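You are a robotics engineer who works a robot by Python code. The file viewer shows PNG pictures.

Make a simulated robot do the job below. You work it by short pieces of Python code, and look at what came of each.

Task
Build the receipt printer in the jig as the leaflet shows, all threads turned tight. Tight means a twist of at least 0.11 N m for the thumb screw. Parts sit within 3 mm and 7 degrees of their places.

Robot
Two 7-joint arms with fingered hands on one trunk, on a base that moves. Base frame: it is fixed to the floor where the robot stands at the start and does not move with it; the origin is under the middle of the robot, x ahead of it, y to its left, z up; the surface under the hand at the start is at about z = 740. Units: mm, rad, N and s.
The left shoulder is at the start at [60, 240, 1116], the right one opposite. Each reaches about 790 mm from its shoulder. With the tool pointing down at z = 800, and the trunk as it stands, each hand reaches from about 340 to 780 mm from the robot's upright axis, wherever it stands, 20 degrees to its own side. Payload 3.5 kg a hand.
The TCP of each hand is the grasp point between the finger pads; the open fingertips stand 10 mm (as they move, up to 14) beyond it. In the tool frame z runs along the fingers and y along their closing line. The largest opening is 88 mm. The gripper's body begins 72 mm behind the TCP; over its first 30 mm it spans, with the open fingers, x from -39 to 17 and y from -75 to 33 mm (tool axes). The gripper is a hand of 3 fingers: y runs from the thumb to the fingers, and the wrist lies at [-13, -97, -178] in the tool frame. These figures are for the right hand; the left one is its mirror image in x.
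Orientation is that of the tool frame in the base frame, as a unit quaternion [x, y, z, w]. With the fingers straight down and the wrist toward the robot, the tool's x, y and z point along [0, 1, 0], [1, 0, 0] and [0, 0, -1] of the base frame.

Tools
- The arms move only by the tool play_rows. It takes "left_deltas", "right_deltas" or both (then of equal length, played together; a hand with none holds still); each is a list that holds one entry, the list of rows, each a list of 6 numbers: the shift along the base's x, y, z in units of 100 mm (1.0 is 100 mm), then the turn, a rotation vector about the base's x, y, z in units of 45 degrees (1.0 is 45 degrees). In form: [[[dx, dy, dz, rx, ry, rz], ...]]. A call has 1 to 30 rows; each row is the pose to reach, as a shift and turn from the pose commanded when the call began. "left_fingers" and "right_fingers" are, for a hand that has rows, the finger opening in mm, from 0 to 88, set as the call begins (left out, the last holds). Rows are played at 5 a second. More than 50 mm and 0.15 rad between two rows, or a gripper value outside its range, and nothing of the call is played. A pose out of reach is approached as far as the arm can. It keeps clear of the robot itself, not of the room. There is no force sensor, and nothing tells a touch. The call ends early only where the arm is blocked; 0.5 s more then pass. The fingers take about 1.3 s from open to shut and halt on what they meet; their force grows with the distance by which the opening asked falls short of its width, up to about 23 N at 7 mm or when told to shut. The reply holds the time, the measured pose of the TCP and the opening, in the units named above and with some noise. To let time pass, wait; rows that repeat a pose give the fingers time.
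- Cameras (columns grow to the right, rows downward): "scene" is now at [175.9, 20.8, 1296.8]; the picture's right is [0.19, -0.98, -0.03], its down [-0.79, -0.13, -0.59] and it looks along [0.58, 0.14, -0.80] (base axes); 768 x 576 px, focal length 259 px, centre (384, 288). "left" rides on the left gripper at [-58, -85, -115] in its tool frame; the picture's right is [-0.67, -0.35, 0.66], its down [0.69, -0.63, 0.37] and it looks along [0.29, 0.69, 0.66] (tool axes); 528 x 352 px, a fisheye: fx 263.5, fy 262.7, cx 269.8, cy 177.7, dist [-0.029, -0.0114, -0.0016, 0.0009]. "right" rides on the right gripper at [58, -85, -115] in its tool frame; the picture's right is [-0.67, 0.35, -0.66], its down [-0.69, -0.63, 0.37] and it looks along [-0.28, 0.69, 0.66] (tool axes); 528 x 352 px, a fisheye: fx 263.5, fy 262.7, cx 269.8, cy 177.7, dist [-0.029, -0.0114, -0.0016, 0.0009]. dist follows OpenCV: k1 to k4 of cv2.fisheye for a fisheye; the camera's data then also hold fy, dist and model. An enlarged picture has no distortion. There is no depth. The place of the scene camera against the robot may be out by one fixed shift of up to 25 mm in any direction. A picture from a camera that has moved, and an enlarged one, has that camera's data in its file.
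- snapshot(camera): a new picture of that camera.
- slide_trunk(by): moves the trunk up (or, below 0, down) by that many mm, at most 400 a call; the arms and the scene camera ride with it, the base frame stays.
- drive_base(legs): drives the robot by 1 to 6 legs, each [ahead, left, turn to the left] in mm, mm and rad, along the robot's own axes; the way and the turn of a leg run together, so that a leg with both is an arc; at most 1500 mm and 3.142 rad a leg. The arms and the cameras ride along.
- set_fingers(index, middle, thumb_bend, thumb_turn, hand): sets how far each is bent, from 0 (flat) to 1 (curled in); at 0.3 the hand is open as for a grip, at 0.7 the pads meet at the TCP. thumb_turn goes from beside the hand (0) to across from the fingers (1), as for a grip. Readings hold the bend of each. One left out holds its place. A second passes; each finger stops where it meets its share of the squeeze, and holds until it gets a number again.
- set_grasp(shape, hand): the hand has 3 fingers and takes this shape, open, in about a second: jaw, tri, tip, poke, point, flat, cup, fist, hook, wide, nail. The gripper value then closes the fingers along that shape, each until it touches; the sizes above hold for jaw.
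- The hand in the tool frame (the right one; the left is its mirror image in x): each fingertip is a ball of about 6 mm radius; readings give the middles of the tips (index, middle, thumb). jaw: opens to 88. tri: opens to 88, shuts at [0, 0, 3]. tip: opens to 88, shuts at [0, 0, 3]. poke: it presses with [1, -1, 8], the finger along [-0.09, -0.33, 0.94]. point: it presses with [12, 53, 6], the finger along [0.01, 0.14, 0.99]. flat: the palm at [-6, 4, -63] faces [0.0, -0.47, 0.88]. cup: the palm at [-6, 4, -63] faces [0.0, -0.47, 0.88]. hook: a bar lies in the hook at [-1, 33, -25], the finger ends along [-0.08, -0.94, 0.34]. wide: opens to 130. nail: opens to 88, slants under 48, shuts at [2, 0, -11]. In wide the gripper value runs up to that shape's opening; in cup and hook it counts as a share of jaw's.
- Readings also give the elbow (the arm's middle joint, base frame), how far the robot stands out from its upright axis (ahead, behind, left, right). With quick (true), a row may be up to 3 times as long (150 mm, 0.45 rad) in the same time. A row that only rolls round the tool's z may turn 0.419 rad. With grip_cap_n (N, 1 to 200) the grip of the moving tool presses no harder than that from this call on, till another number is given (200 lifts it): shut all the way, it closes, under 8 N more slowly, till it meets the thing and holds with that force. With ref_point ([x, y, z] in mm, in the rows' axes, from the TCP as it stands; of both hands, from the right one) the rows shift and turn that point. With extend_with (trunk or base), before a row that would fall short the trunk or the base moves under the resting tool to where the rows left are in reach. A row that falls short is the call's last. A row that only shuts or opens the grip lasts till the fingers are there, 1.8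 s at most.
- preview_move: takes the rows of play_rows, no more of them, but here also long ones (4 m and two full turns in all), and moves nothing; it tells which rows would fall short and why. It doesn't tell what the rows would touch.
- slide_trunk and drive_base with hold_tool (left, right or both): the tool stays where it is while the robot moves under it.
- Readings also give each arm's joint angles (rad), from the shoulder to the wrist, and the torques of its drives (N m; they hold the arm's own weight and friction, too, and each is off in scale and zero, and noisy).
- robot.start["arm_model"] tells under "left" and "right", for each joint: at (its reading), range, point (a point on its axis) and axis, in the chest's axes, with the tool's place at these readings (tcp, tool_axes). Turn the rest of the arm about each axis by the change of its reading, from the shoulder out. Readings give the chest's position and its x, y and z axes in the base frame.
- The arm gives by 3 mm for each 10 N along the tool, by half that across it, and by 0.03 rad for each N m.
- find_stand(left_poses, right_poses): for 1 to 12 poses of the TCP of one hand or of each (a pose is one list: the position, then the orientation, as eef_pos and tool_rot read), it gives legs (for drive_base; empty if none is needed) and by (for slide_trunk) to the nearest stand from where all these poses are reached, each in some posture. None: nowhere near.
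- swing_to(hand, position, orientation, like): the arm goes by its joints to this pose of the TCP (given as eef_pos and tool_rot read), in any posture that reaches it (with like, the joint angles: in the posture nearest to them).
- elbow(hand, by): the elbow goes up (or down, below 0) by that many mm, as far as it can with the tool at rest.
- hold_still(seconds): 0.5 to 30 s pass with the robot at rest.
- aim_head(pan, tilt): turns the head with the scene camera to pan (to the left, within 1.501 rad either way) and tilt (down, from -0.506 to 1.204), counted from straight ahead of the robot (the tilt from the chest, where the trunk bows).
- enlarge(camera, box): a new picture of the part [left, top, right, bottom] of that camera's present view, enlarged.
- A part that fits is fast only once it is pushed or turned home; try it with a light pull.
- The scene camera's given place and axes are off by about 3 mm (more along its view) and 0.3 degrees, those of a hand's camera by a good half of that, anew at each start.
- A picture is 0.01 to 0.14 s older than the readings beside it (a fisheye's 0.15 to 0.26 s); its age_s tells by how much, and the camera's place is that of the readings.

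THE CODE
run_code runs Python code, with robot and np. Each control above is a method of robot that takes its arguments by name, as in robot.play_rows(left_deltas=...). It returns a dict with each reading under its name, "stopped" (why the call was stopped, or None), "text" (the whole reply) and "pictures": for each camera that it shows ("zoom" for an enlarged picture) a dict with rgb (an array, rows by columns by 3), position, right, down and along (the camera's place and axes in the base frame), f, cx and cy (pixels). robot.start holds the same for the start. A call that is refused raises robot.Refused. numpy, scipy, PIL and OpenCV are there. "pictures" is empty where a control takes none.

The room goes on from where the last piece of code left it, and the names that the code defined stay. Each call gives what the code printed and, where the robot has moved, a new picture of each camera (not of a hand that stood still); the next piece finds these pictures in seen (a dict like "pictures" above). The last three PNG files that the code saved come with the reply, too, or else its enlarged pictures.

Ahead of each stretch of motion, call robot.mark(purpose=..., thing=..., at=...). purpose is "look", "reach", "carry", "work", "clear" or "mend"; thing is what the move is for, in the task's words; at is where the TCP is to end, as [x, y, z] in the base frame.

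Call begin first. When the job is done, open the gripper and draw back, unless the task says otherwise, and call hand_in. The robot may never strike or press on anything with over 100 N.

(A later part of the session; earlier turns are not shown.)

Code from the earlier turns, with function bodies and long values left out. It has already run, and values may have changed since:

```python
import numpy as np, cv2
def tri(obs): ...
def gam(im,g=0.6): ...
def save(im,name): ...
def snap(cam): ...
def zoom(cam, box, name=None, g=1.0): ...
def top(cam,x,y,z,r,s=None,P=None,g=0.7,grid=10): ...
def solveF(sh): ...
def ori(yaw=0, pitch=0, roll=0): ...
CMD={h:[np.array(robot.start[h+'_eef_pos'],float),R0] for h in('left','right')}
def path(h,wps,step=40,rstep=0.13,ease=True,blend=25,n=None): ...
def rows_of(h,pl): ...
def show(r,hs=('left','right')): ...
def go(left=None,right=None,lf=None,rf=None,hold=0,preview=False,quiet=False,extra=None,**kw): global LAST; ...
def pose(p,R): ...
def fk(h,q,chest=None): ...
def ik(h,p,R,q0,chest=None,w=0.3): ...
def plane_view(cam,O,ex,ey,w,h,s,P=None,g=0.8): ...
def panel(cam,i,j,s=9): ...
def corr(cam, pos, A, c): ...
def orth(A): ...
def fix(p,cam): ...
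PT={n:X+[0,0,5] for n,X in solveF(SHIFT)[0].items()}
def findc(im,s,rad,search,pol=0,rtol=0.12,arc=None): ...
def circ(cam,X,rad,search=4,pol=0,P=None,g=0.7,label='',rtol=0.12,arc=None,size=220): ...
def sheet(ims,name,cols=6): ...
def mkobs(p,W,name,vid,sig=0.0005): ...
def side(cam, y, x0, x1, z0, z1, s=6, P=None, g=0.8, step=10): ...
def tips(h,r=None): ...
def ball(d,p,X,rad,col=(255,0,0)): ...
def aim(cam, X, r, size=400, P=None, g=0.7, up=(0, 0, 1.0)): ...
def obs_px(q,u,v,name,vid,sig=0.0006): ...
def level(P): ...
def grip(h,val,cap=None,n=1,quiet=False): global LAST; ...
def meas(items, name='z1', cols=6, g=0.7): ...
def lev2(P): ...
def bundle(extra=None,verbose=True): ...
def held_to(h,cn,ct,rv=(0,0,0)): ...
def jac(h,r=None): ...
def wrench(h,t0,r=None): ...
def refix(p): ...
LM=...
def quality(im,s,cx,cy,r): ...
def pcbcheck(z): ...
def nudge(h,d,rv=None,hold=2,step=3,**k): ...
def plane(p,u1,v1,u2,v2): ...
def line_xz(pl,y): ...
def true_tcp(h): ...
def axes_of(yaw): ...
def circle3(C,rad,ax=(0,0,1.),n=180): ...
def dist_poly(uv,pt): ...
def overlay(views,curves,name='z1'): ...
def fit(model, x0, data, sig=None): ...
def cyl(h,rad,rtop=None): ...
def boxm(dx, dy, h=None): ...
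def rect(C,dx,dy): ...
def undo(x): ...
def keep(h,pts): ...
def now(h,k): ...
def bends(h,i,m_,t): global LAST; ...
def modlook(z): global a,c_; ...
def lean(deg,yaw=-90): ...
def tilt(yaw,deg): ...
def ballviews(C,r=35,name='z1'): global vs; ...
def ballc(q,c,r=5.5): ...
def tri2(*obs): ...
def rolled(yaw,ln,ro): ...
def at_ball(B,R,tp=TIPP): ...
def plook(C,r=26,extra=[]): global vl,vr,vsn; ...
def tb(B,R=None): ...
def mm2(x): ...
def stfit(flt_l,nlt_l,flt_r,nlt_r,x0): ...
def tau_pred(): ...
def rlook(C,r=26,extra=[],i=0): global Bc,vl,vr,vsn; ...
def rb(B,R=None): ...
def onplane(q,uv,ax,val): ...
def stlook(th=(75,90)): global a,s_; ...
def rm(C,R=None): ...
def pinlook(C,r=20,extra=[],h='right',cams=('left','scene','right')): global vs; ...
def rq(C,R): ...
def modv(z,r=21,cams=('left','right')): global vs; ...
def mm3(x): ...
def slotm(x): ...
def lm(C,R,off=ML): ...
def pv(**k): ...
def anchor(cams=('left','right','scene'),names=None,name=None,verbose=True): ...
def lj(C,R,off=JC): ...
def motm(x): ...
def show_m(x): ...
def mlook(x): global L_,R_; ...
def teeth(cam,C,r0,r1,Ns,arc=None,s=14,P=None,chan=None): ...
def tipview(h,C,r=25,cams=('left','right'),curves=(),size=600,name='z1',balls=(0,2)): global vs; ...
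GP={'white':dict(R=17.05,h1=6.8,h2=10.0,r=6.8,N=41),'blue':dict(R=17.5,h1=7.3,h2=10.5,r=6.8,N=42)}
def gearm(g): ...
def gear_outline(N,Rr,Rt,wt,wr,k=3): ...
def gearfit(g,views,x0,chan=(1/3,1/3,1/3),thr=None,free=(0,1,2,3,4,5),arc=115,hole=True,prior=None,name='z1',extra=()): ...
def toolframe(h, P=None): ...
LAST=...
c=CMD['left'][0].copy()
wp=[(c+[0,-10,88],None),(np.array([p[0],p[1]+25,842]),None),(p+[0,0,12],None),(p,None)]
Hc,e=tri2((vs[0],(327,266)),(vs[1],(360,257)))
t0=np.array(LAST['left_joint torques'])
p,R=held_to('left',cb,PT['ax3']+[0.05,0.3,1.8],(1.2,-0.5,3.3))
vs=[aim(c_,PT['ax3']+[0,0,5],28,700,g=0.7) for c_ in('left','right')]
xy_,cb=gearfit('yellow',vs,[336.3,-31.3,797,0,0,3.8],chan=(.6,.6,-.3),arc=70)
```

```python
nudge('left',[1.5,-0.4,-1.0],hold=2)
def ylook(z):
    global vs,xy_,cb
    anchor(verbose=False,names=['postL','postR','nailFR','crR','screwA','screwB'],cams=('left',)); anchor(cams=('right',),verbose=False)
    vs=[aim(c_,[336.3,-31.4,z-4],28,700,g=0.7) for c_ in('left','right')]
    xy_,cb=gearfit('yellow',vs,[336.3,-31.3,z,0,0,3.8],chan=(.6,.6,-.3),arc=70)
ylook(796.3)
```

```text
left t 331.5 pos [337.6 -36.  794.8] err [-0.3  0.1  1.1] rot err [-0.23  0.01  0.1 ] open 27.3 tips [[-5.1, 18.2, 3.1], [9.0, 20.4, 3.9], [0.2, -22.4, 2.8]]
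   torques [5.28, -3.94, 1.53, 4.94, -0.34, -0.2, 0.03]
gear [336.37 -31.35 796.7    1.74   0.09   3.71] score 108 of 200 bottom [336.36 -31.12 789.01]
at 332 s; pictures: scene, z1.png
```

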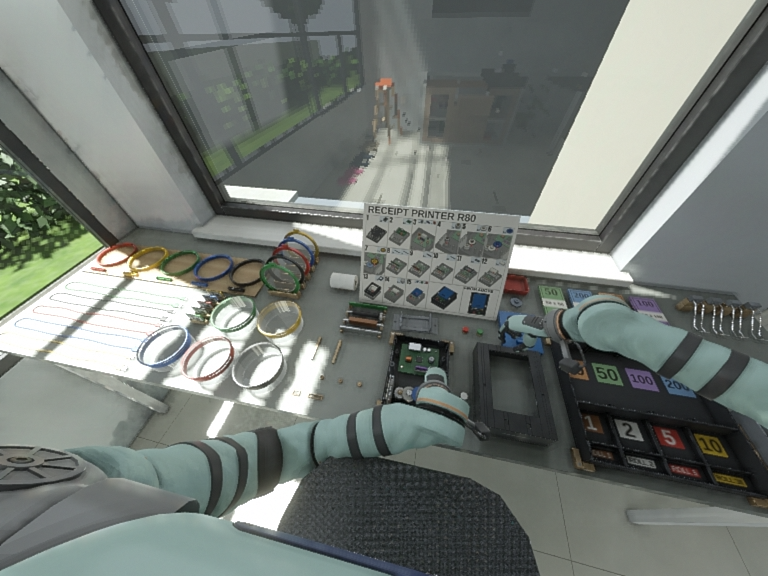

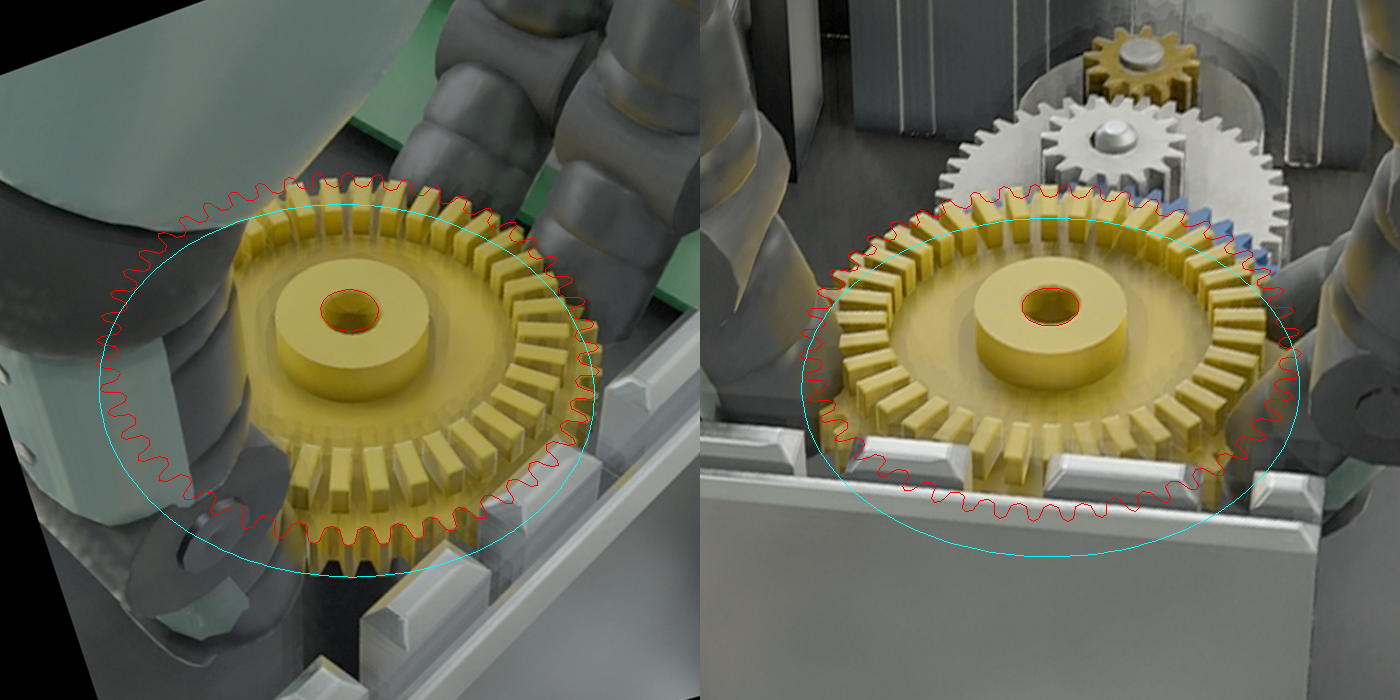

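```python
nudge('left',[0,0,-7.0],hold=2,step=2); print(wrench('left',t0)); ylook(789.7)
```

```text
left t 332.8 pos [336.9 -35.4 786.9] err [-1.   0.7  0.2] rot err [-0.23  0.01  0.1 ] open 27.2 tips [[-5.1, 18.2, 3.1], [9.0, 20.4, 3.9], [0.2, -22.4, 2.8]]
   torques [5.33, -3.82, 1.98, 4.85, -0.3, -0.07, 0.11]
(array([ 1.56,  0.56, -0.23, -0.03,  0.22, -0.07]), array([ 0.8,  0.3, -0.7]))
gear [336.53 -31.3  789.76   1.69   0.52   3.31] score 88 of 211 bottom [336.46 -31.07 782.06]
at 333 s; pictures: scene, left, z1.png
```

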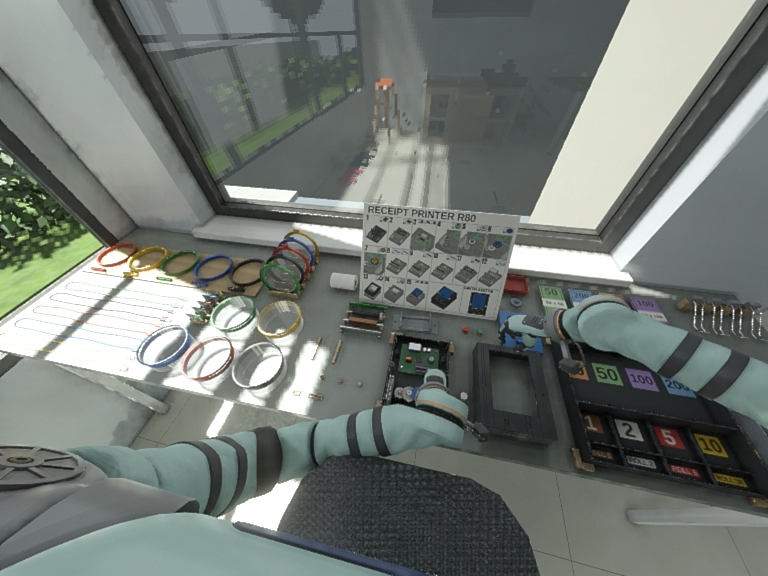

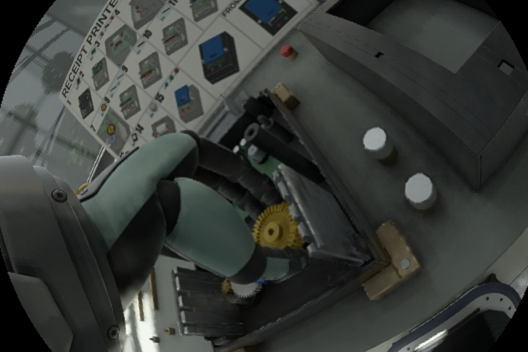

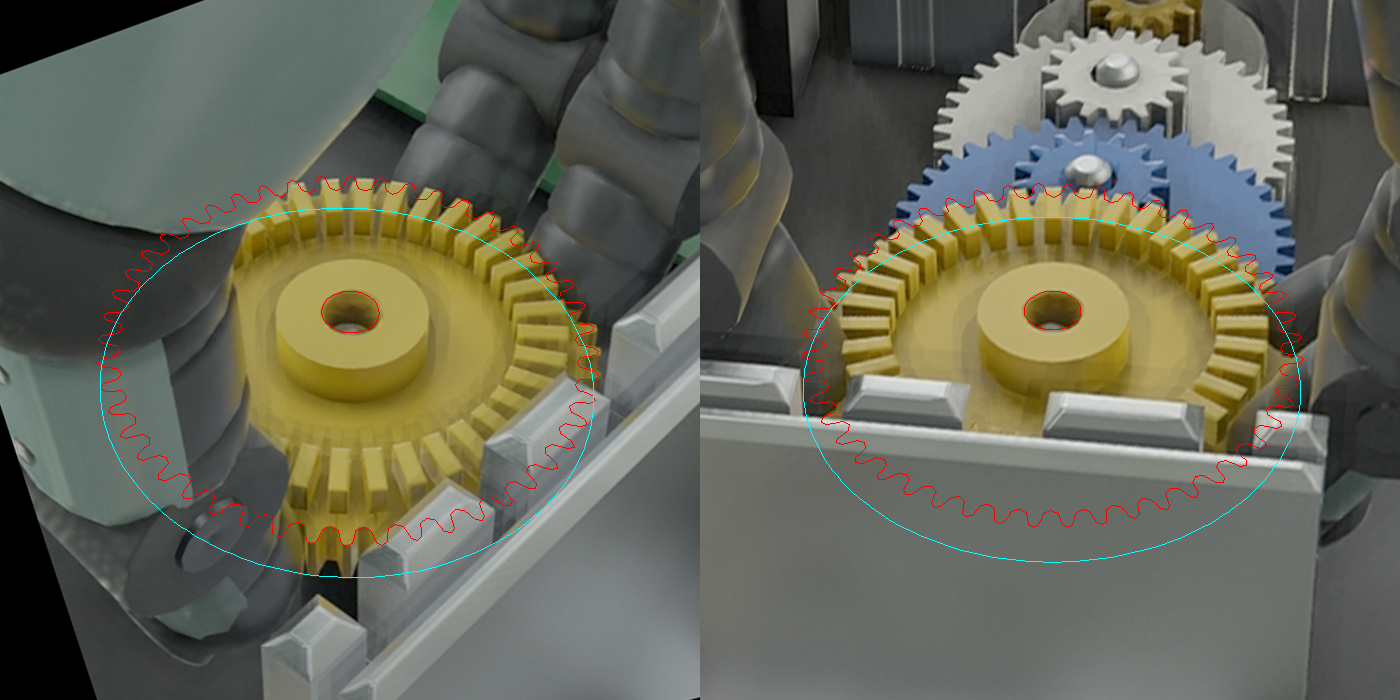

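```python
robot.mark(purpose='work',thing='yellow gear',at=list(CMD['left'][0]-[0,0,5.5]))
nudge('left',[0,0,-5.3],hold=2,step=2); print(wrench('left',t0)); ylook(785.8)
```

```text
left t 333.9 pos [338.1 -36.7 782.5] err [ 0.2 -0.6  1.1] rot err [-0.15 -0.07  0.1 ] open 27.4 tips [[-5.1, 18.2, 3.1], [9.0, 20.4, 3.9], [0.2, -22.4, 2.8]]
   torques [5.43, -3.51, 1.91, 4.1, -0.09, -0.07, 0.03]
(array([-0.11,  2.06,  1.57, -0.33, -0.11, -0.13]), array([0.6, 0.3, 1.3]))
gear [336.49 -31.99 785.74 -18.31  -7.3   -1.98] score 56 of 130 bottom [337.45 -34.4  778.49]
at 334 s; pictures: scene, left, z1.png
```

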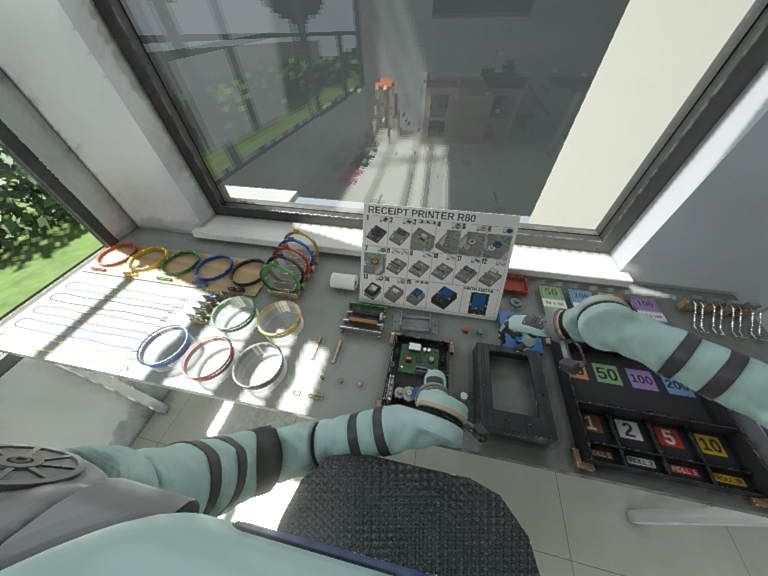

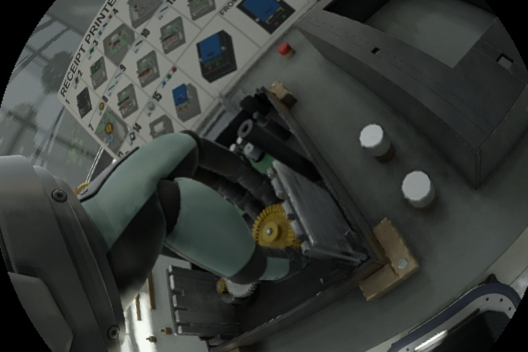

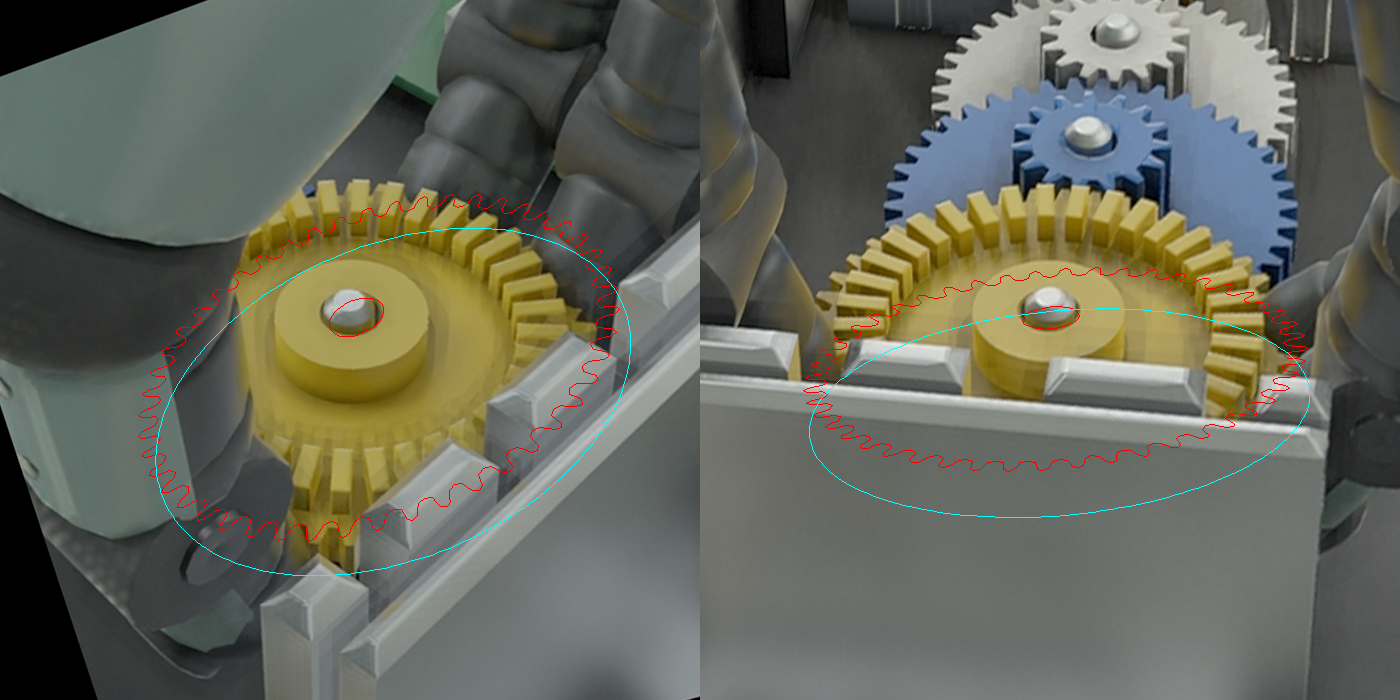

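```python
anchor(cams=('scene','right'),verbose=False)
im,p=top('scene',535,177,765,75,s=6,g=0.7); save(im,'z1')
q=aim('right',[535,177,762],70,900); save(q['rgb'],'z2')
a=zoom('scene',[384,255,456,288]); save(gam(a['rgb'],0.9),'z3')
```

```text
at 334 s; pictures: z1.png, z2.png, z3.png
```

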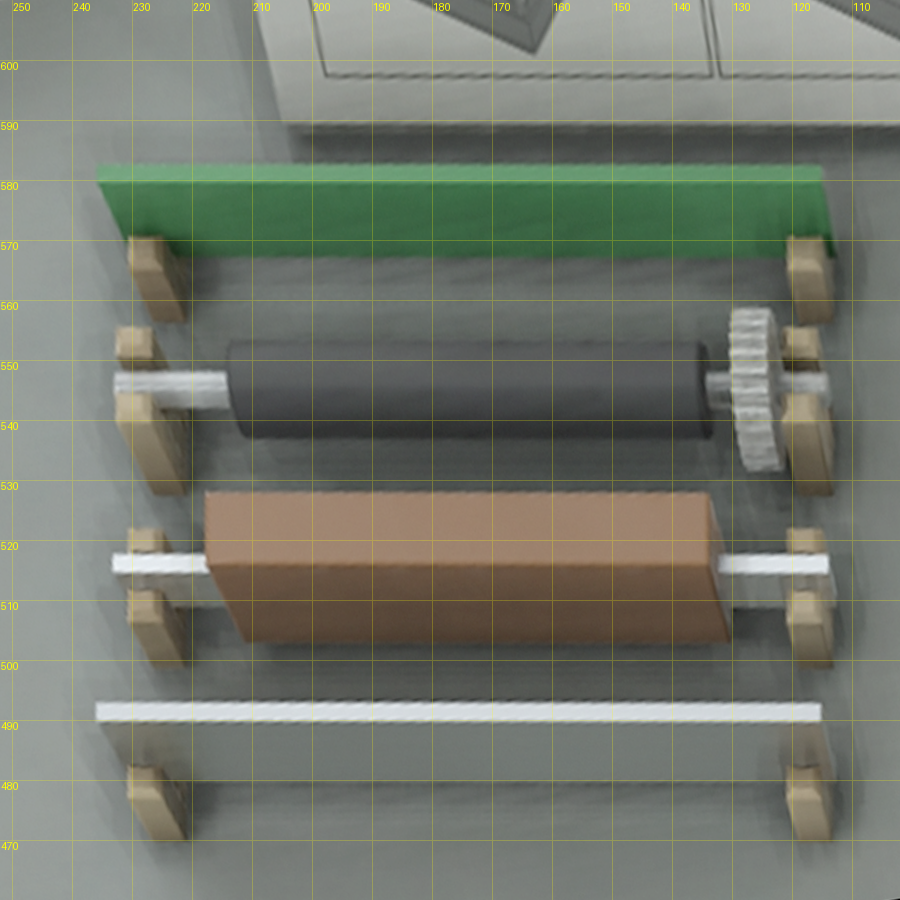

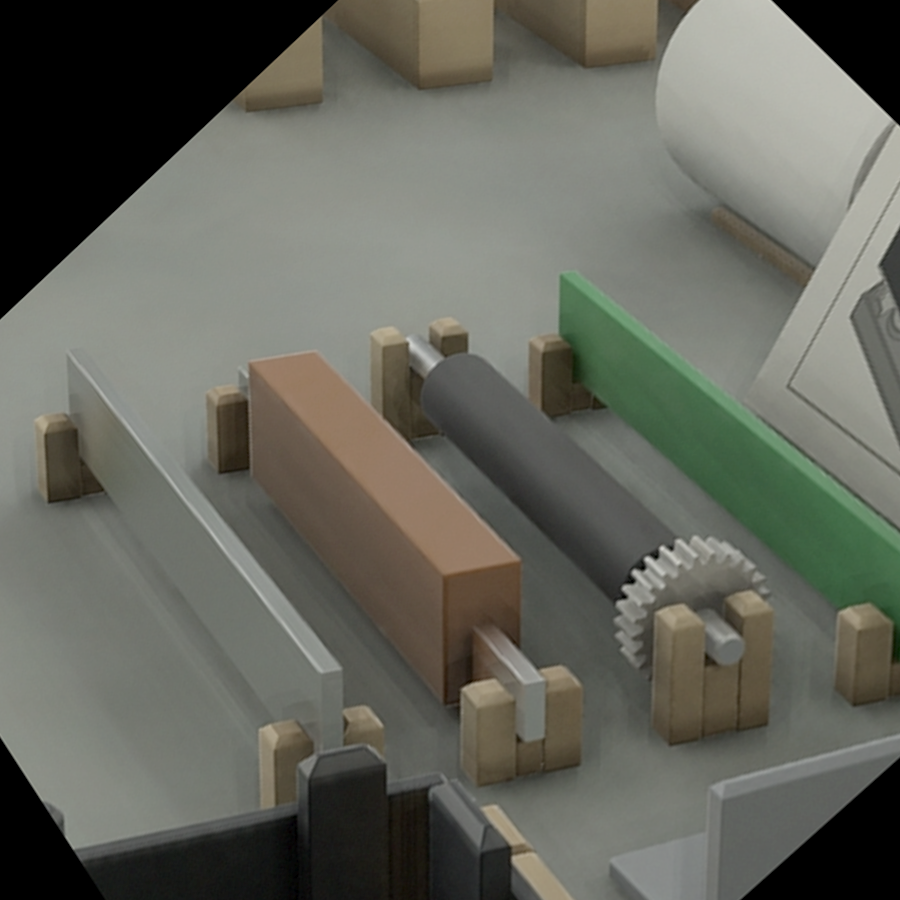

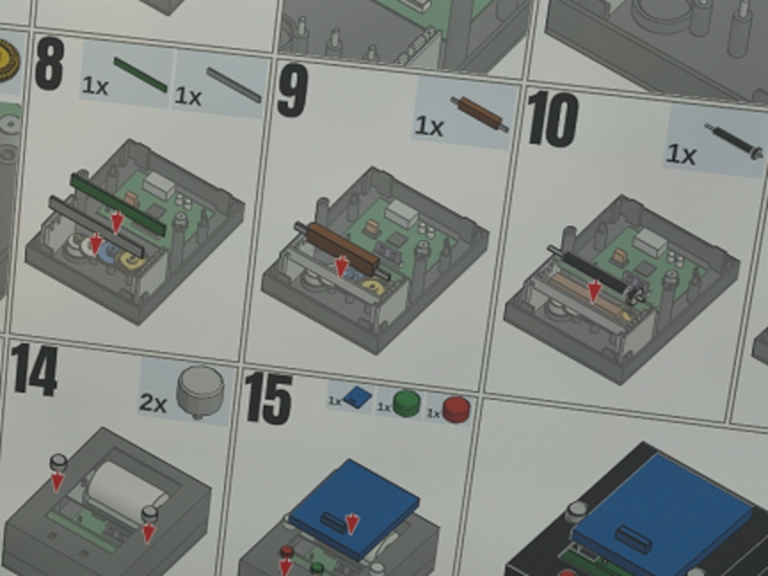

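```python
ims=[]
for b in ([385,260,409,278],[408,262,432,280],[430,265,454,283],[453,267,477,285]):
    a=zoom('scene',b); ims.append(gam(a['rgb'],0.8))
save(np.vstack([np.hstack(ims[:2]),np.hstack(ims[2:])]),'z1')
Pr=snap('right'); save(gam(Pr['rgb'],.8),'z2')
```

```text
at 334 s; pictures: z1.png, z2.png
```

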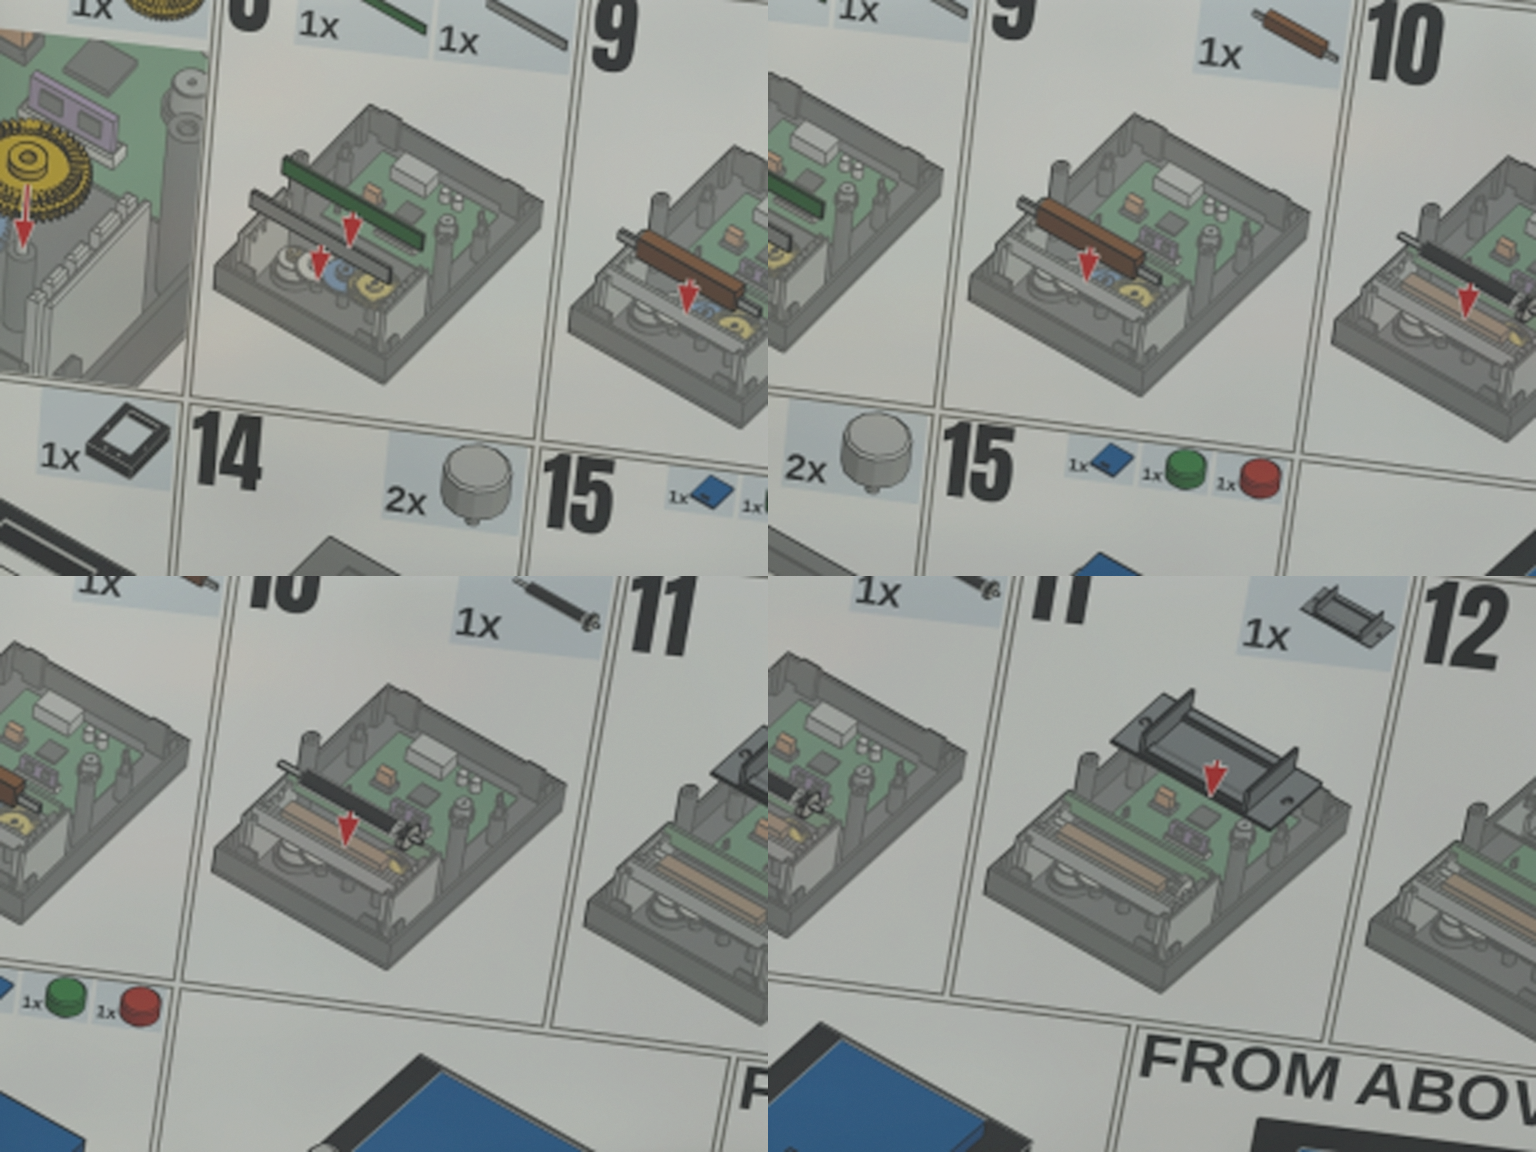

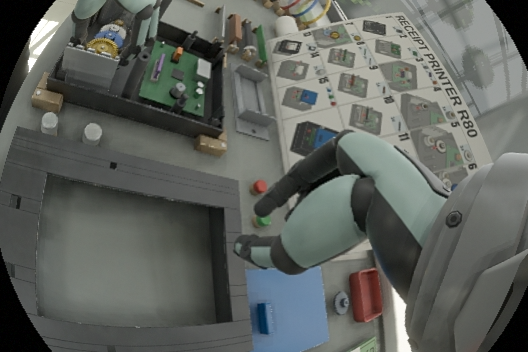

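```python
cs=[[505,120,758],[565,120,758],[505,232,758],[565,232,758]]
VA=[aim('right',c_,32,640) for c_ in cs]; VB=[aim('scene',c_,32,640) for c_ in cs]
save(np.vstack([np.hstack([VA[0]['rgb'],VB[0]['rgb']]),np.hstack([VA[2]['rgb'],VB[2]['rgb']])]),'z1')
save(np.vstack([np.hstack([VA[1]['rgb'],VB[1]['rgb']]),np.hstack([VA[3]['rgb'],VB[3]['rgb']])]),'z2')
```

```text
at 334 s; pictures: z1.png, z2.png
```

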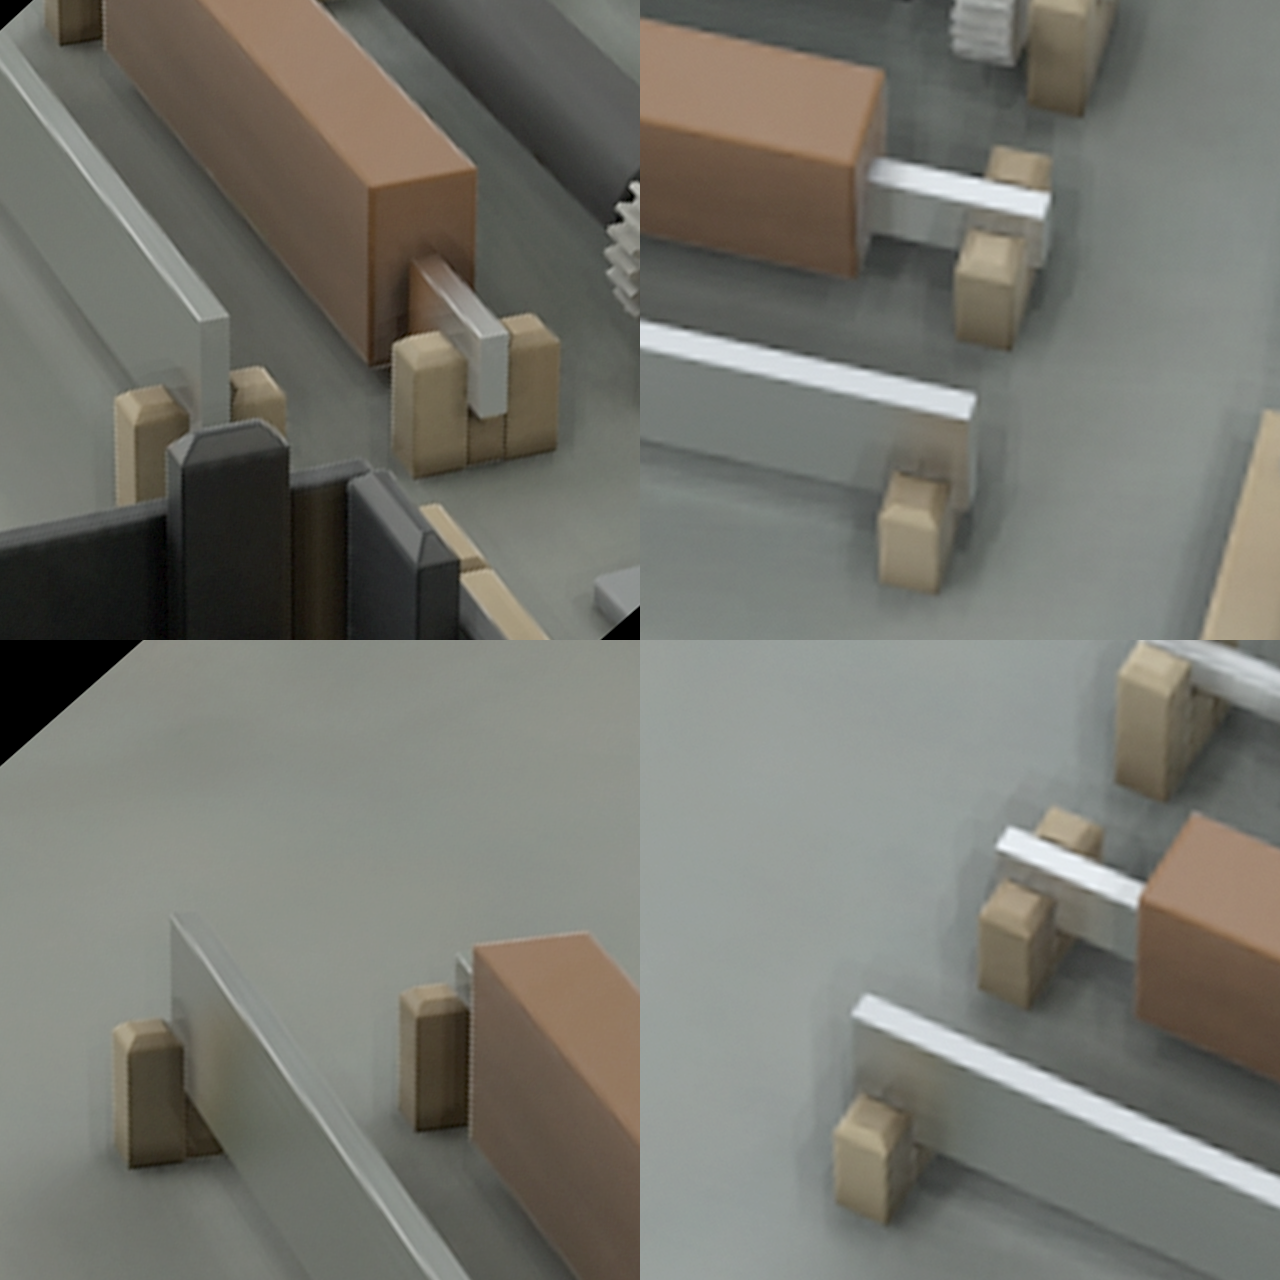

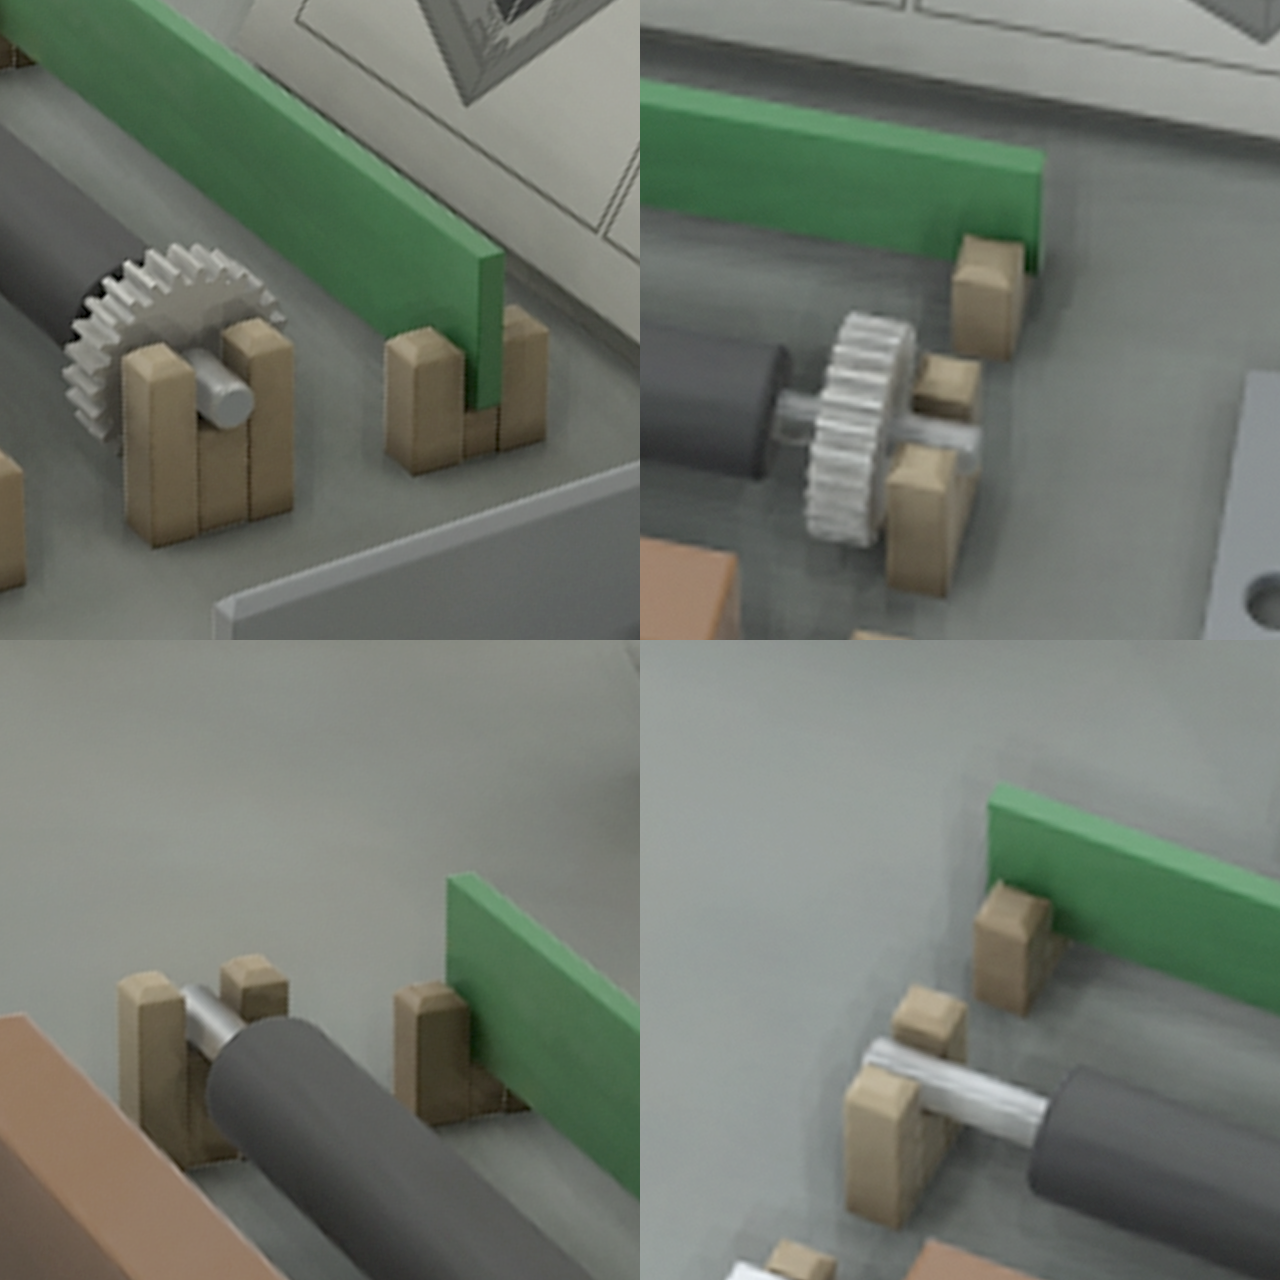

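```python
def T2(i,a,b,lab):
    X,e=tri2((VA[i],a),(VB[i],b)); print(lab,X.round(1),round(e,2)); return X
T2(0,(202,321),(330,418),'grey R top front'); T2(0,(227,317),(336,396),'grey R top rear'); print(' grey R bottom',onplane(VB[0],(330,511),0,489.6).round(1))
T2(2,(171,277),(213,377),'grey L top front'); T2(2,(190,273),(225,355),'grey L top rear')
T2(0,(371,186),(214,163),'brown R top front'); T2(0,(475,168),(243,72),'brown R top rear'); T2(0,(371,367),(214,276),'brown R bottom front')
T2(0,(482,338),(404,218),'tab R top front'); T2(0,(506,333),(409,196),'tab R top rear'); T2(0,(482,417),(402,268),'tab R bottom front')
T2(2,(474,308),(501,258),'brown L top front'); T2(2,(590,292),(555,174),'brown L top rear'); T2(2,(457,316),(357,209),'tab L top front')
T2(1,(480,257),(397,172),'green R top front'); T2(1,(503,252),(404,152),'green R top rear'); T2(1,(479,409),(395,273),'green R bottom front')
T2(3,(447,239),(348,167),'green L top front'); T2(3,(471,233),(360,145),'green L top rear')
T2(1,(235,408),(336,446),'shaft R end centre'); T2(3,(193,360),(230,420),'shaft L end centre')
T2(1,(466,104),(622,42),'leaflet pt')
X=onplane(VA[1],(178,243),1,126); print('gear top',X.round(1))
for u in ((148,330),(107,465),(128,405)):print(onplane(VB[1],u,2,757).round(1))
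print('roller L end',onplane(VB[3],(405,480),2,757).round(1),'edges',onplane(VB[3],(560,463),2,754).round(1),onplane(VB[3],(530,603),2,754).round(1))
q1=aim('right',[630,165,790],45,640); q2=aim('scene',[630,165,790],45,640); save(np.hstack([q1['rgb'],q2['rgb']]),'z1')
```

```text
grey R top front [490.8 115.3 763.2] 0.06
grey R top rear [493.5 115.4 763.1] 0.09
 grey R bottom [489.6 114.9 747.8]
grey L top front [490.9 236.3 762.6] 0.07
grey L top rear [493.2 236.4 763. ] 0.41
brown R top front [516.4 133.9 764.3] 0.11
brown R top rear [528.  134.  764.1] 0.05
brown R bottom front [516.7 134.3 742.7] 0.18
tab R top front [520.7 115.2 755.1] 0.04
tab R top rear [523.5 115.4 755. ] 0.06
tab R bottom front [520.9 115.4 745.8] 0.07
brown L top front [516.5 217.7 763.7] 0.11
brown L top rear [528.5 217.8 763.8] 0.05
tab L top front [521.  236.4 754.6] 0.03
green R top front [581.1 115.6 762.9] 0.04
green R top rear [583.7 115.5 762.9] 0.05
green R bottom front [581.4 115.8 745.5] 0.05
green L top front [580.8 236.2 762.6] 0.11
green L top rear [583.6 236.2 762.8] 0.0
shaft R end centre [553.2 115.7 753.3] 0.25
shaft L end centre [552.8 236.  754. ] 0.2
leaflet pt [570.3  93.3 795. ] 5.62
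gear top [552.3 126.  767.1]
[560.7 136.6 757. ]
[543.7 136.7 757. ]
[551.3 136.4 757. ]
roller L end [551.  216.1 757. ] edges [561.6 204.  754. ] [544.6 199.6 754. ]
at 334 s; pictures: z1.png
```

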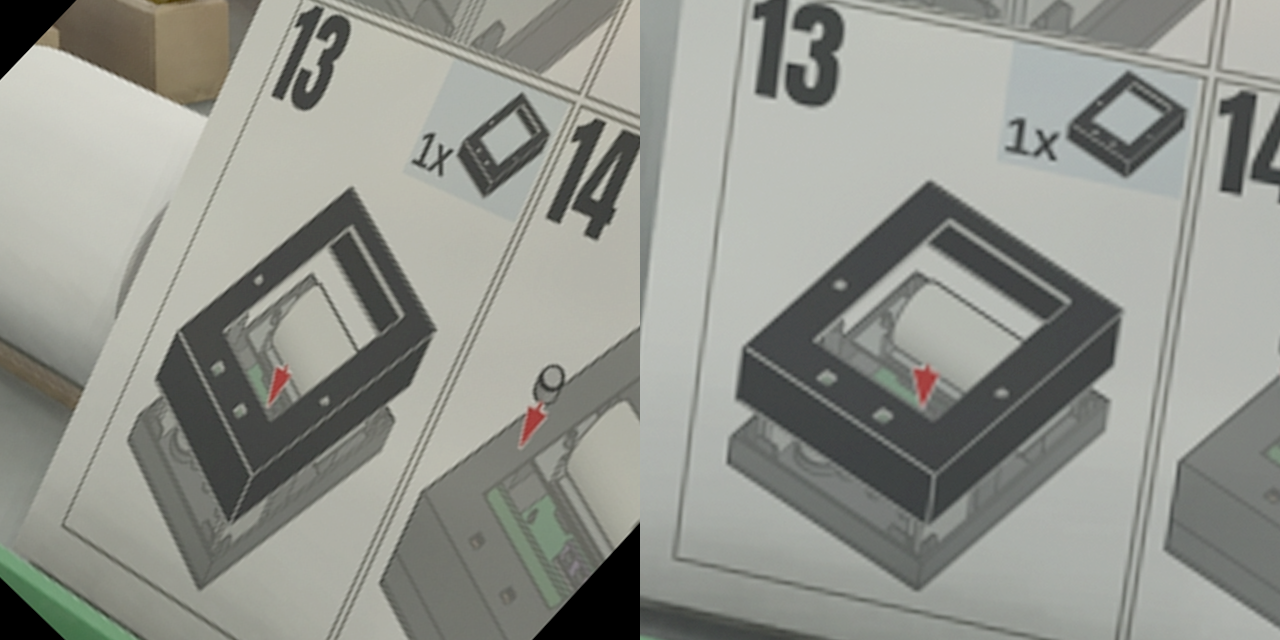

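```python
for a,b in(((352,187),(292,180)),((201,590),(278,590)),((62,524),(34,558)),((253,474),(292,473))):
    X,e=tri2((q1,a),(q2,b)); print('leaflet',X.round(1),round(e,2))
BAR={'grey':np.array([492.1,175.85,763.0]),'green':np.array([582.3,175.85,762.8]),'brown':np.array([522.35,175.85,764.0]),'roller':np.array([553.0,175.85,753.6])}
c=CMD['left'][0].copy()
robot.mark(purpose='clear',thing='yellow gear',at=list(c+[0,0,60]))
go(left=[(c+[0,0,0.8],None)],lf=45,n=2,ease=False)
G_=BAR['grey']
wp=[(c+[0,0,28],None),(np.array([345,-20,845]),ori(0)),(np.array([440,110,845]),ori(0)),(np.array([G_[0],G_[1]-0.5,790]),ori(0))]
if pv(left=wp,blend=18):
    robot.mark(purpose='reach',thing='grey bar',at=list(wp[-1][0]))
    go(left=wp,blend=18,hold=3)
anchor()
v2=[aim(c_,[336,0,785],70,760,g=0.6) for c_ in('right','scene')]
save(np.hstack([q['rgb'] for q in v2]),'z1')
```

```text
leaflet [640.3 172.  805.9] 0.12
leaflet [610.2 165.6 753.1] 0.02
leaflet [608.3 201.7 750.6] 0.05
leaflet [619.3 166.  768.6] 0.07
left t 335.8 pos [338.  -34.  782.4] err [0.1 2.1 0.2] rot err [-0.23  0.01  0.1 ] open 45.0 tips [[-4.7, 28.3, 3.0], [9.7, 28.1, 3.0], [-0.2, -30.0, 2.4]]
every row is in reach
left t 339.1 pos [493.  175.4 789.6] err [ 0.9  0.1 -0.4] rot err [ 0.16 -0.   -0.  ] open 45.1 tips [[-4.7, 28.3, 3.0], [9.7, 28.1, 3.0], [-0.2, -30.0, 2.4]]
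left anchors []
right anchors ['postR', 'nailBR', 'crR', 'screwA', 'screwB', 'nailFL'] corr [-0.29 -1.48  0.41] [-0.2 -0.9  2.3] res [0.02 0.03 0.06 0.05 0.06 0.04]
scene anchors ['postL', 'postR', 'nailBR', 'nailFL', 'nailFR', 'crR', 'screwA', 'screwB'] corr [-0.08  0.17 -0.15] [ 0.1 -0.3 -0.3] res [0.09 0.09 0.12 0.04 0.12 0.09 0.02 0.06]
at 339 s; pictures: scene, left, z1.png
```

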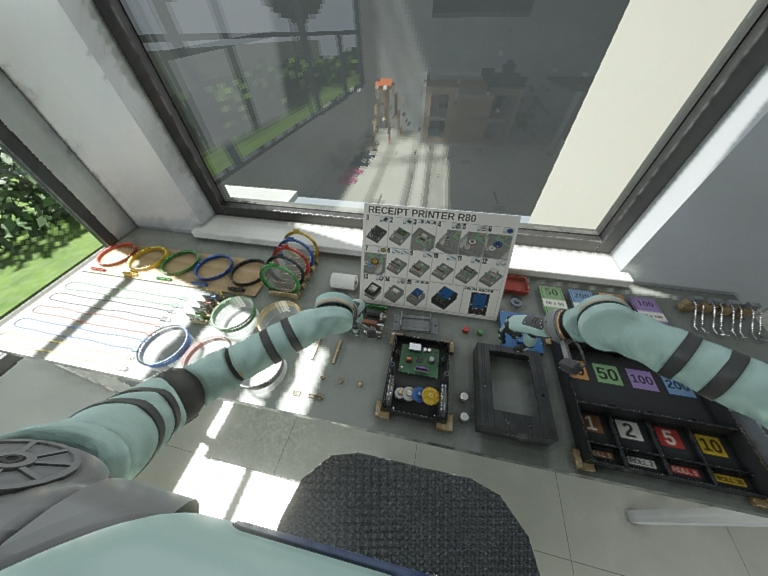

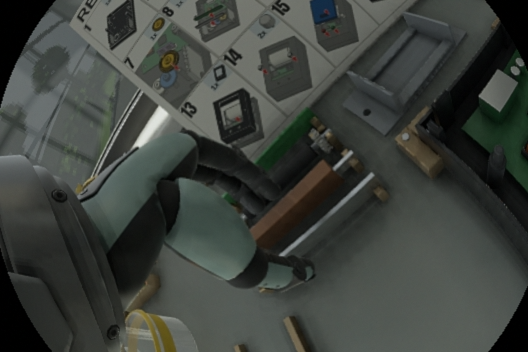

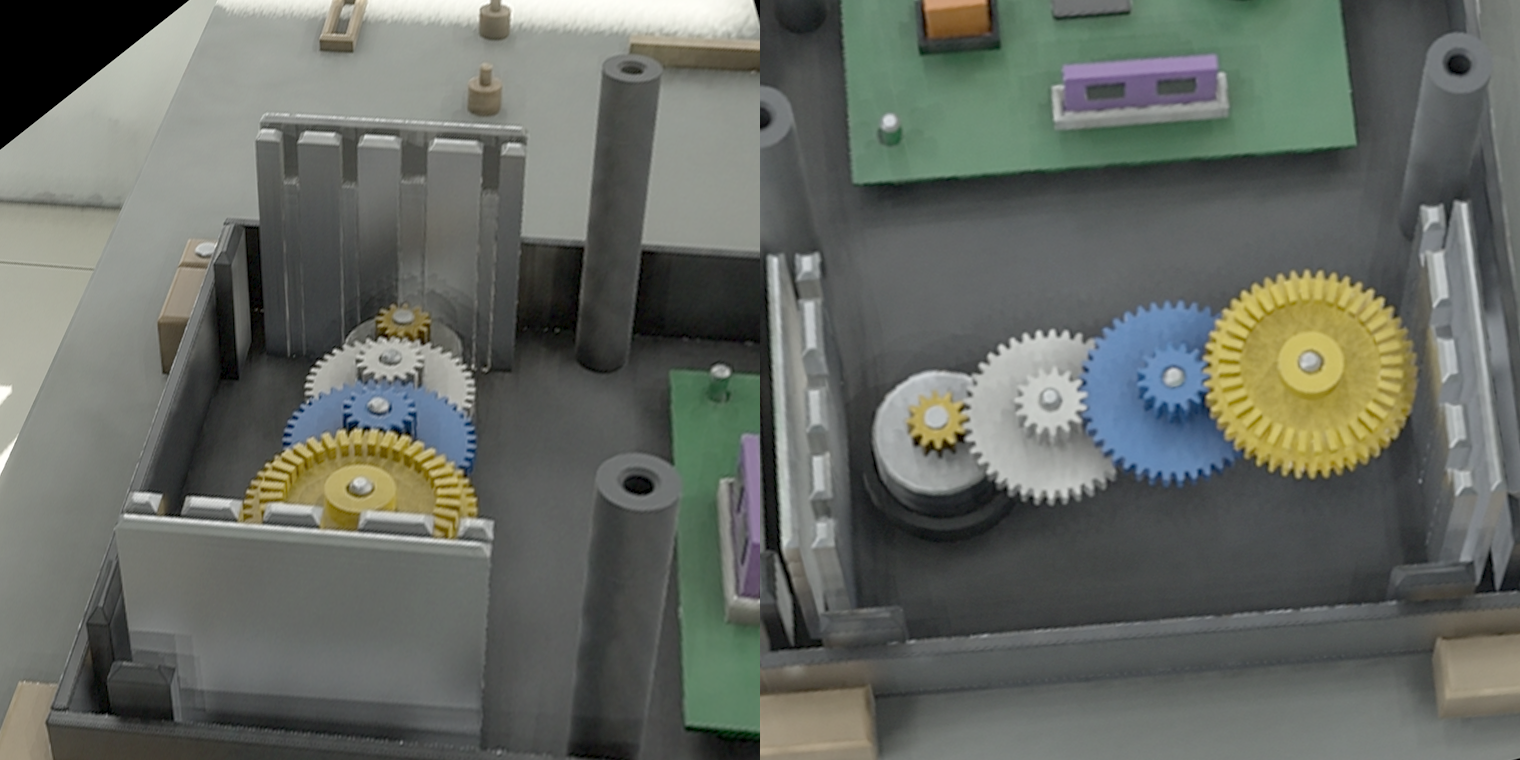

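```python
cs=[[333,58,800],[333,-55,800]]
VA=[aim('right',c_,32,760,g=0.6) for c_ in cs]; VB=[aim('scene',c_,32,760,g=0.6) for c_ in cs]
save(np.hstack([VA[0]['rgb'],VB[0]['rgb']]),'z1'); save(np.hstack([VA[1]['rgb'],VB[1]['rgb']]),'z2')
```

```text
at 339 s; pictures: z1.png, z2.png
```

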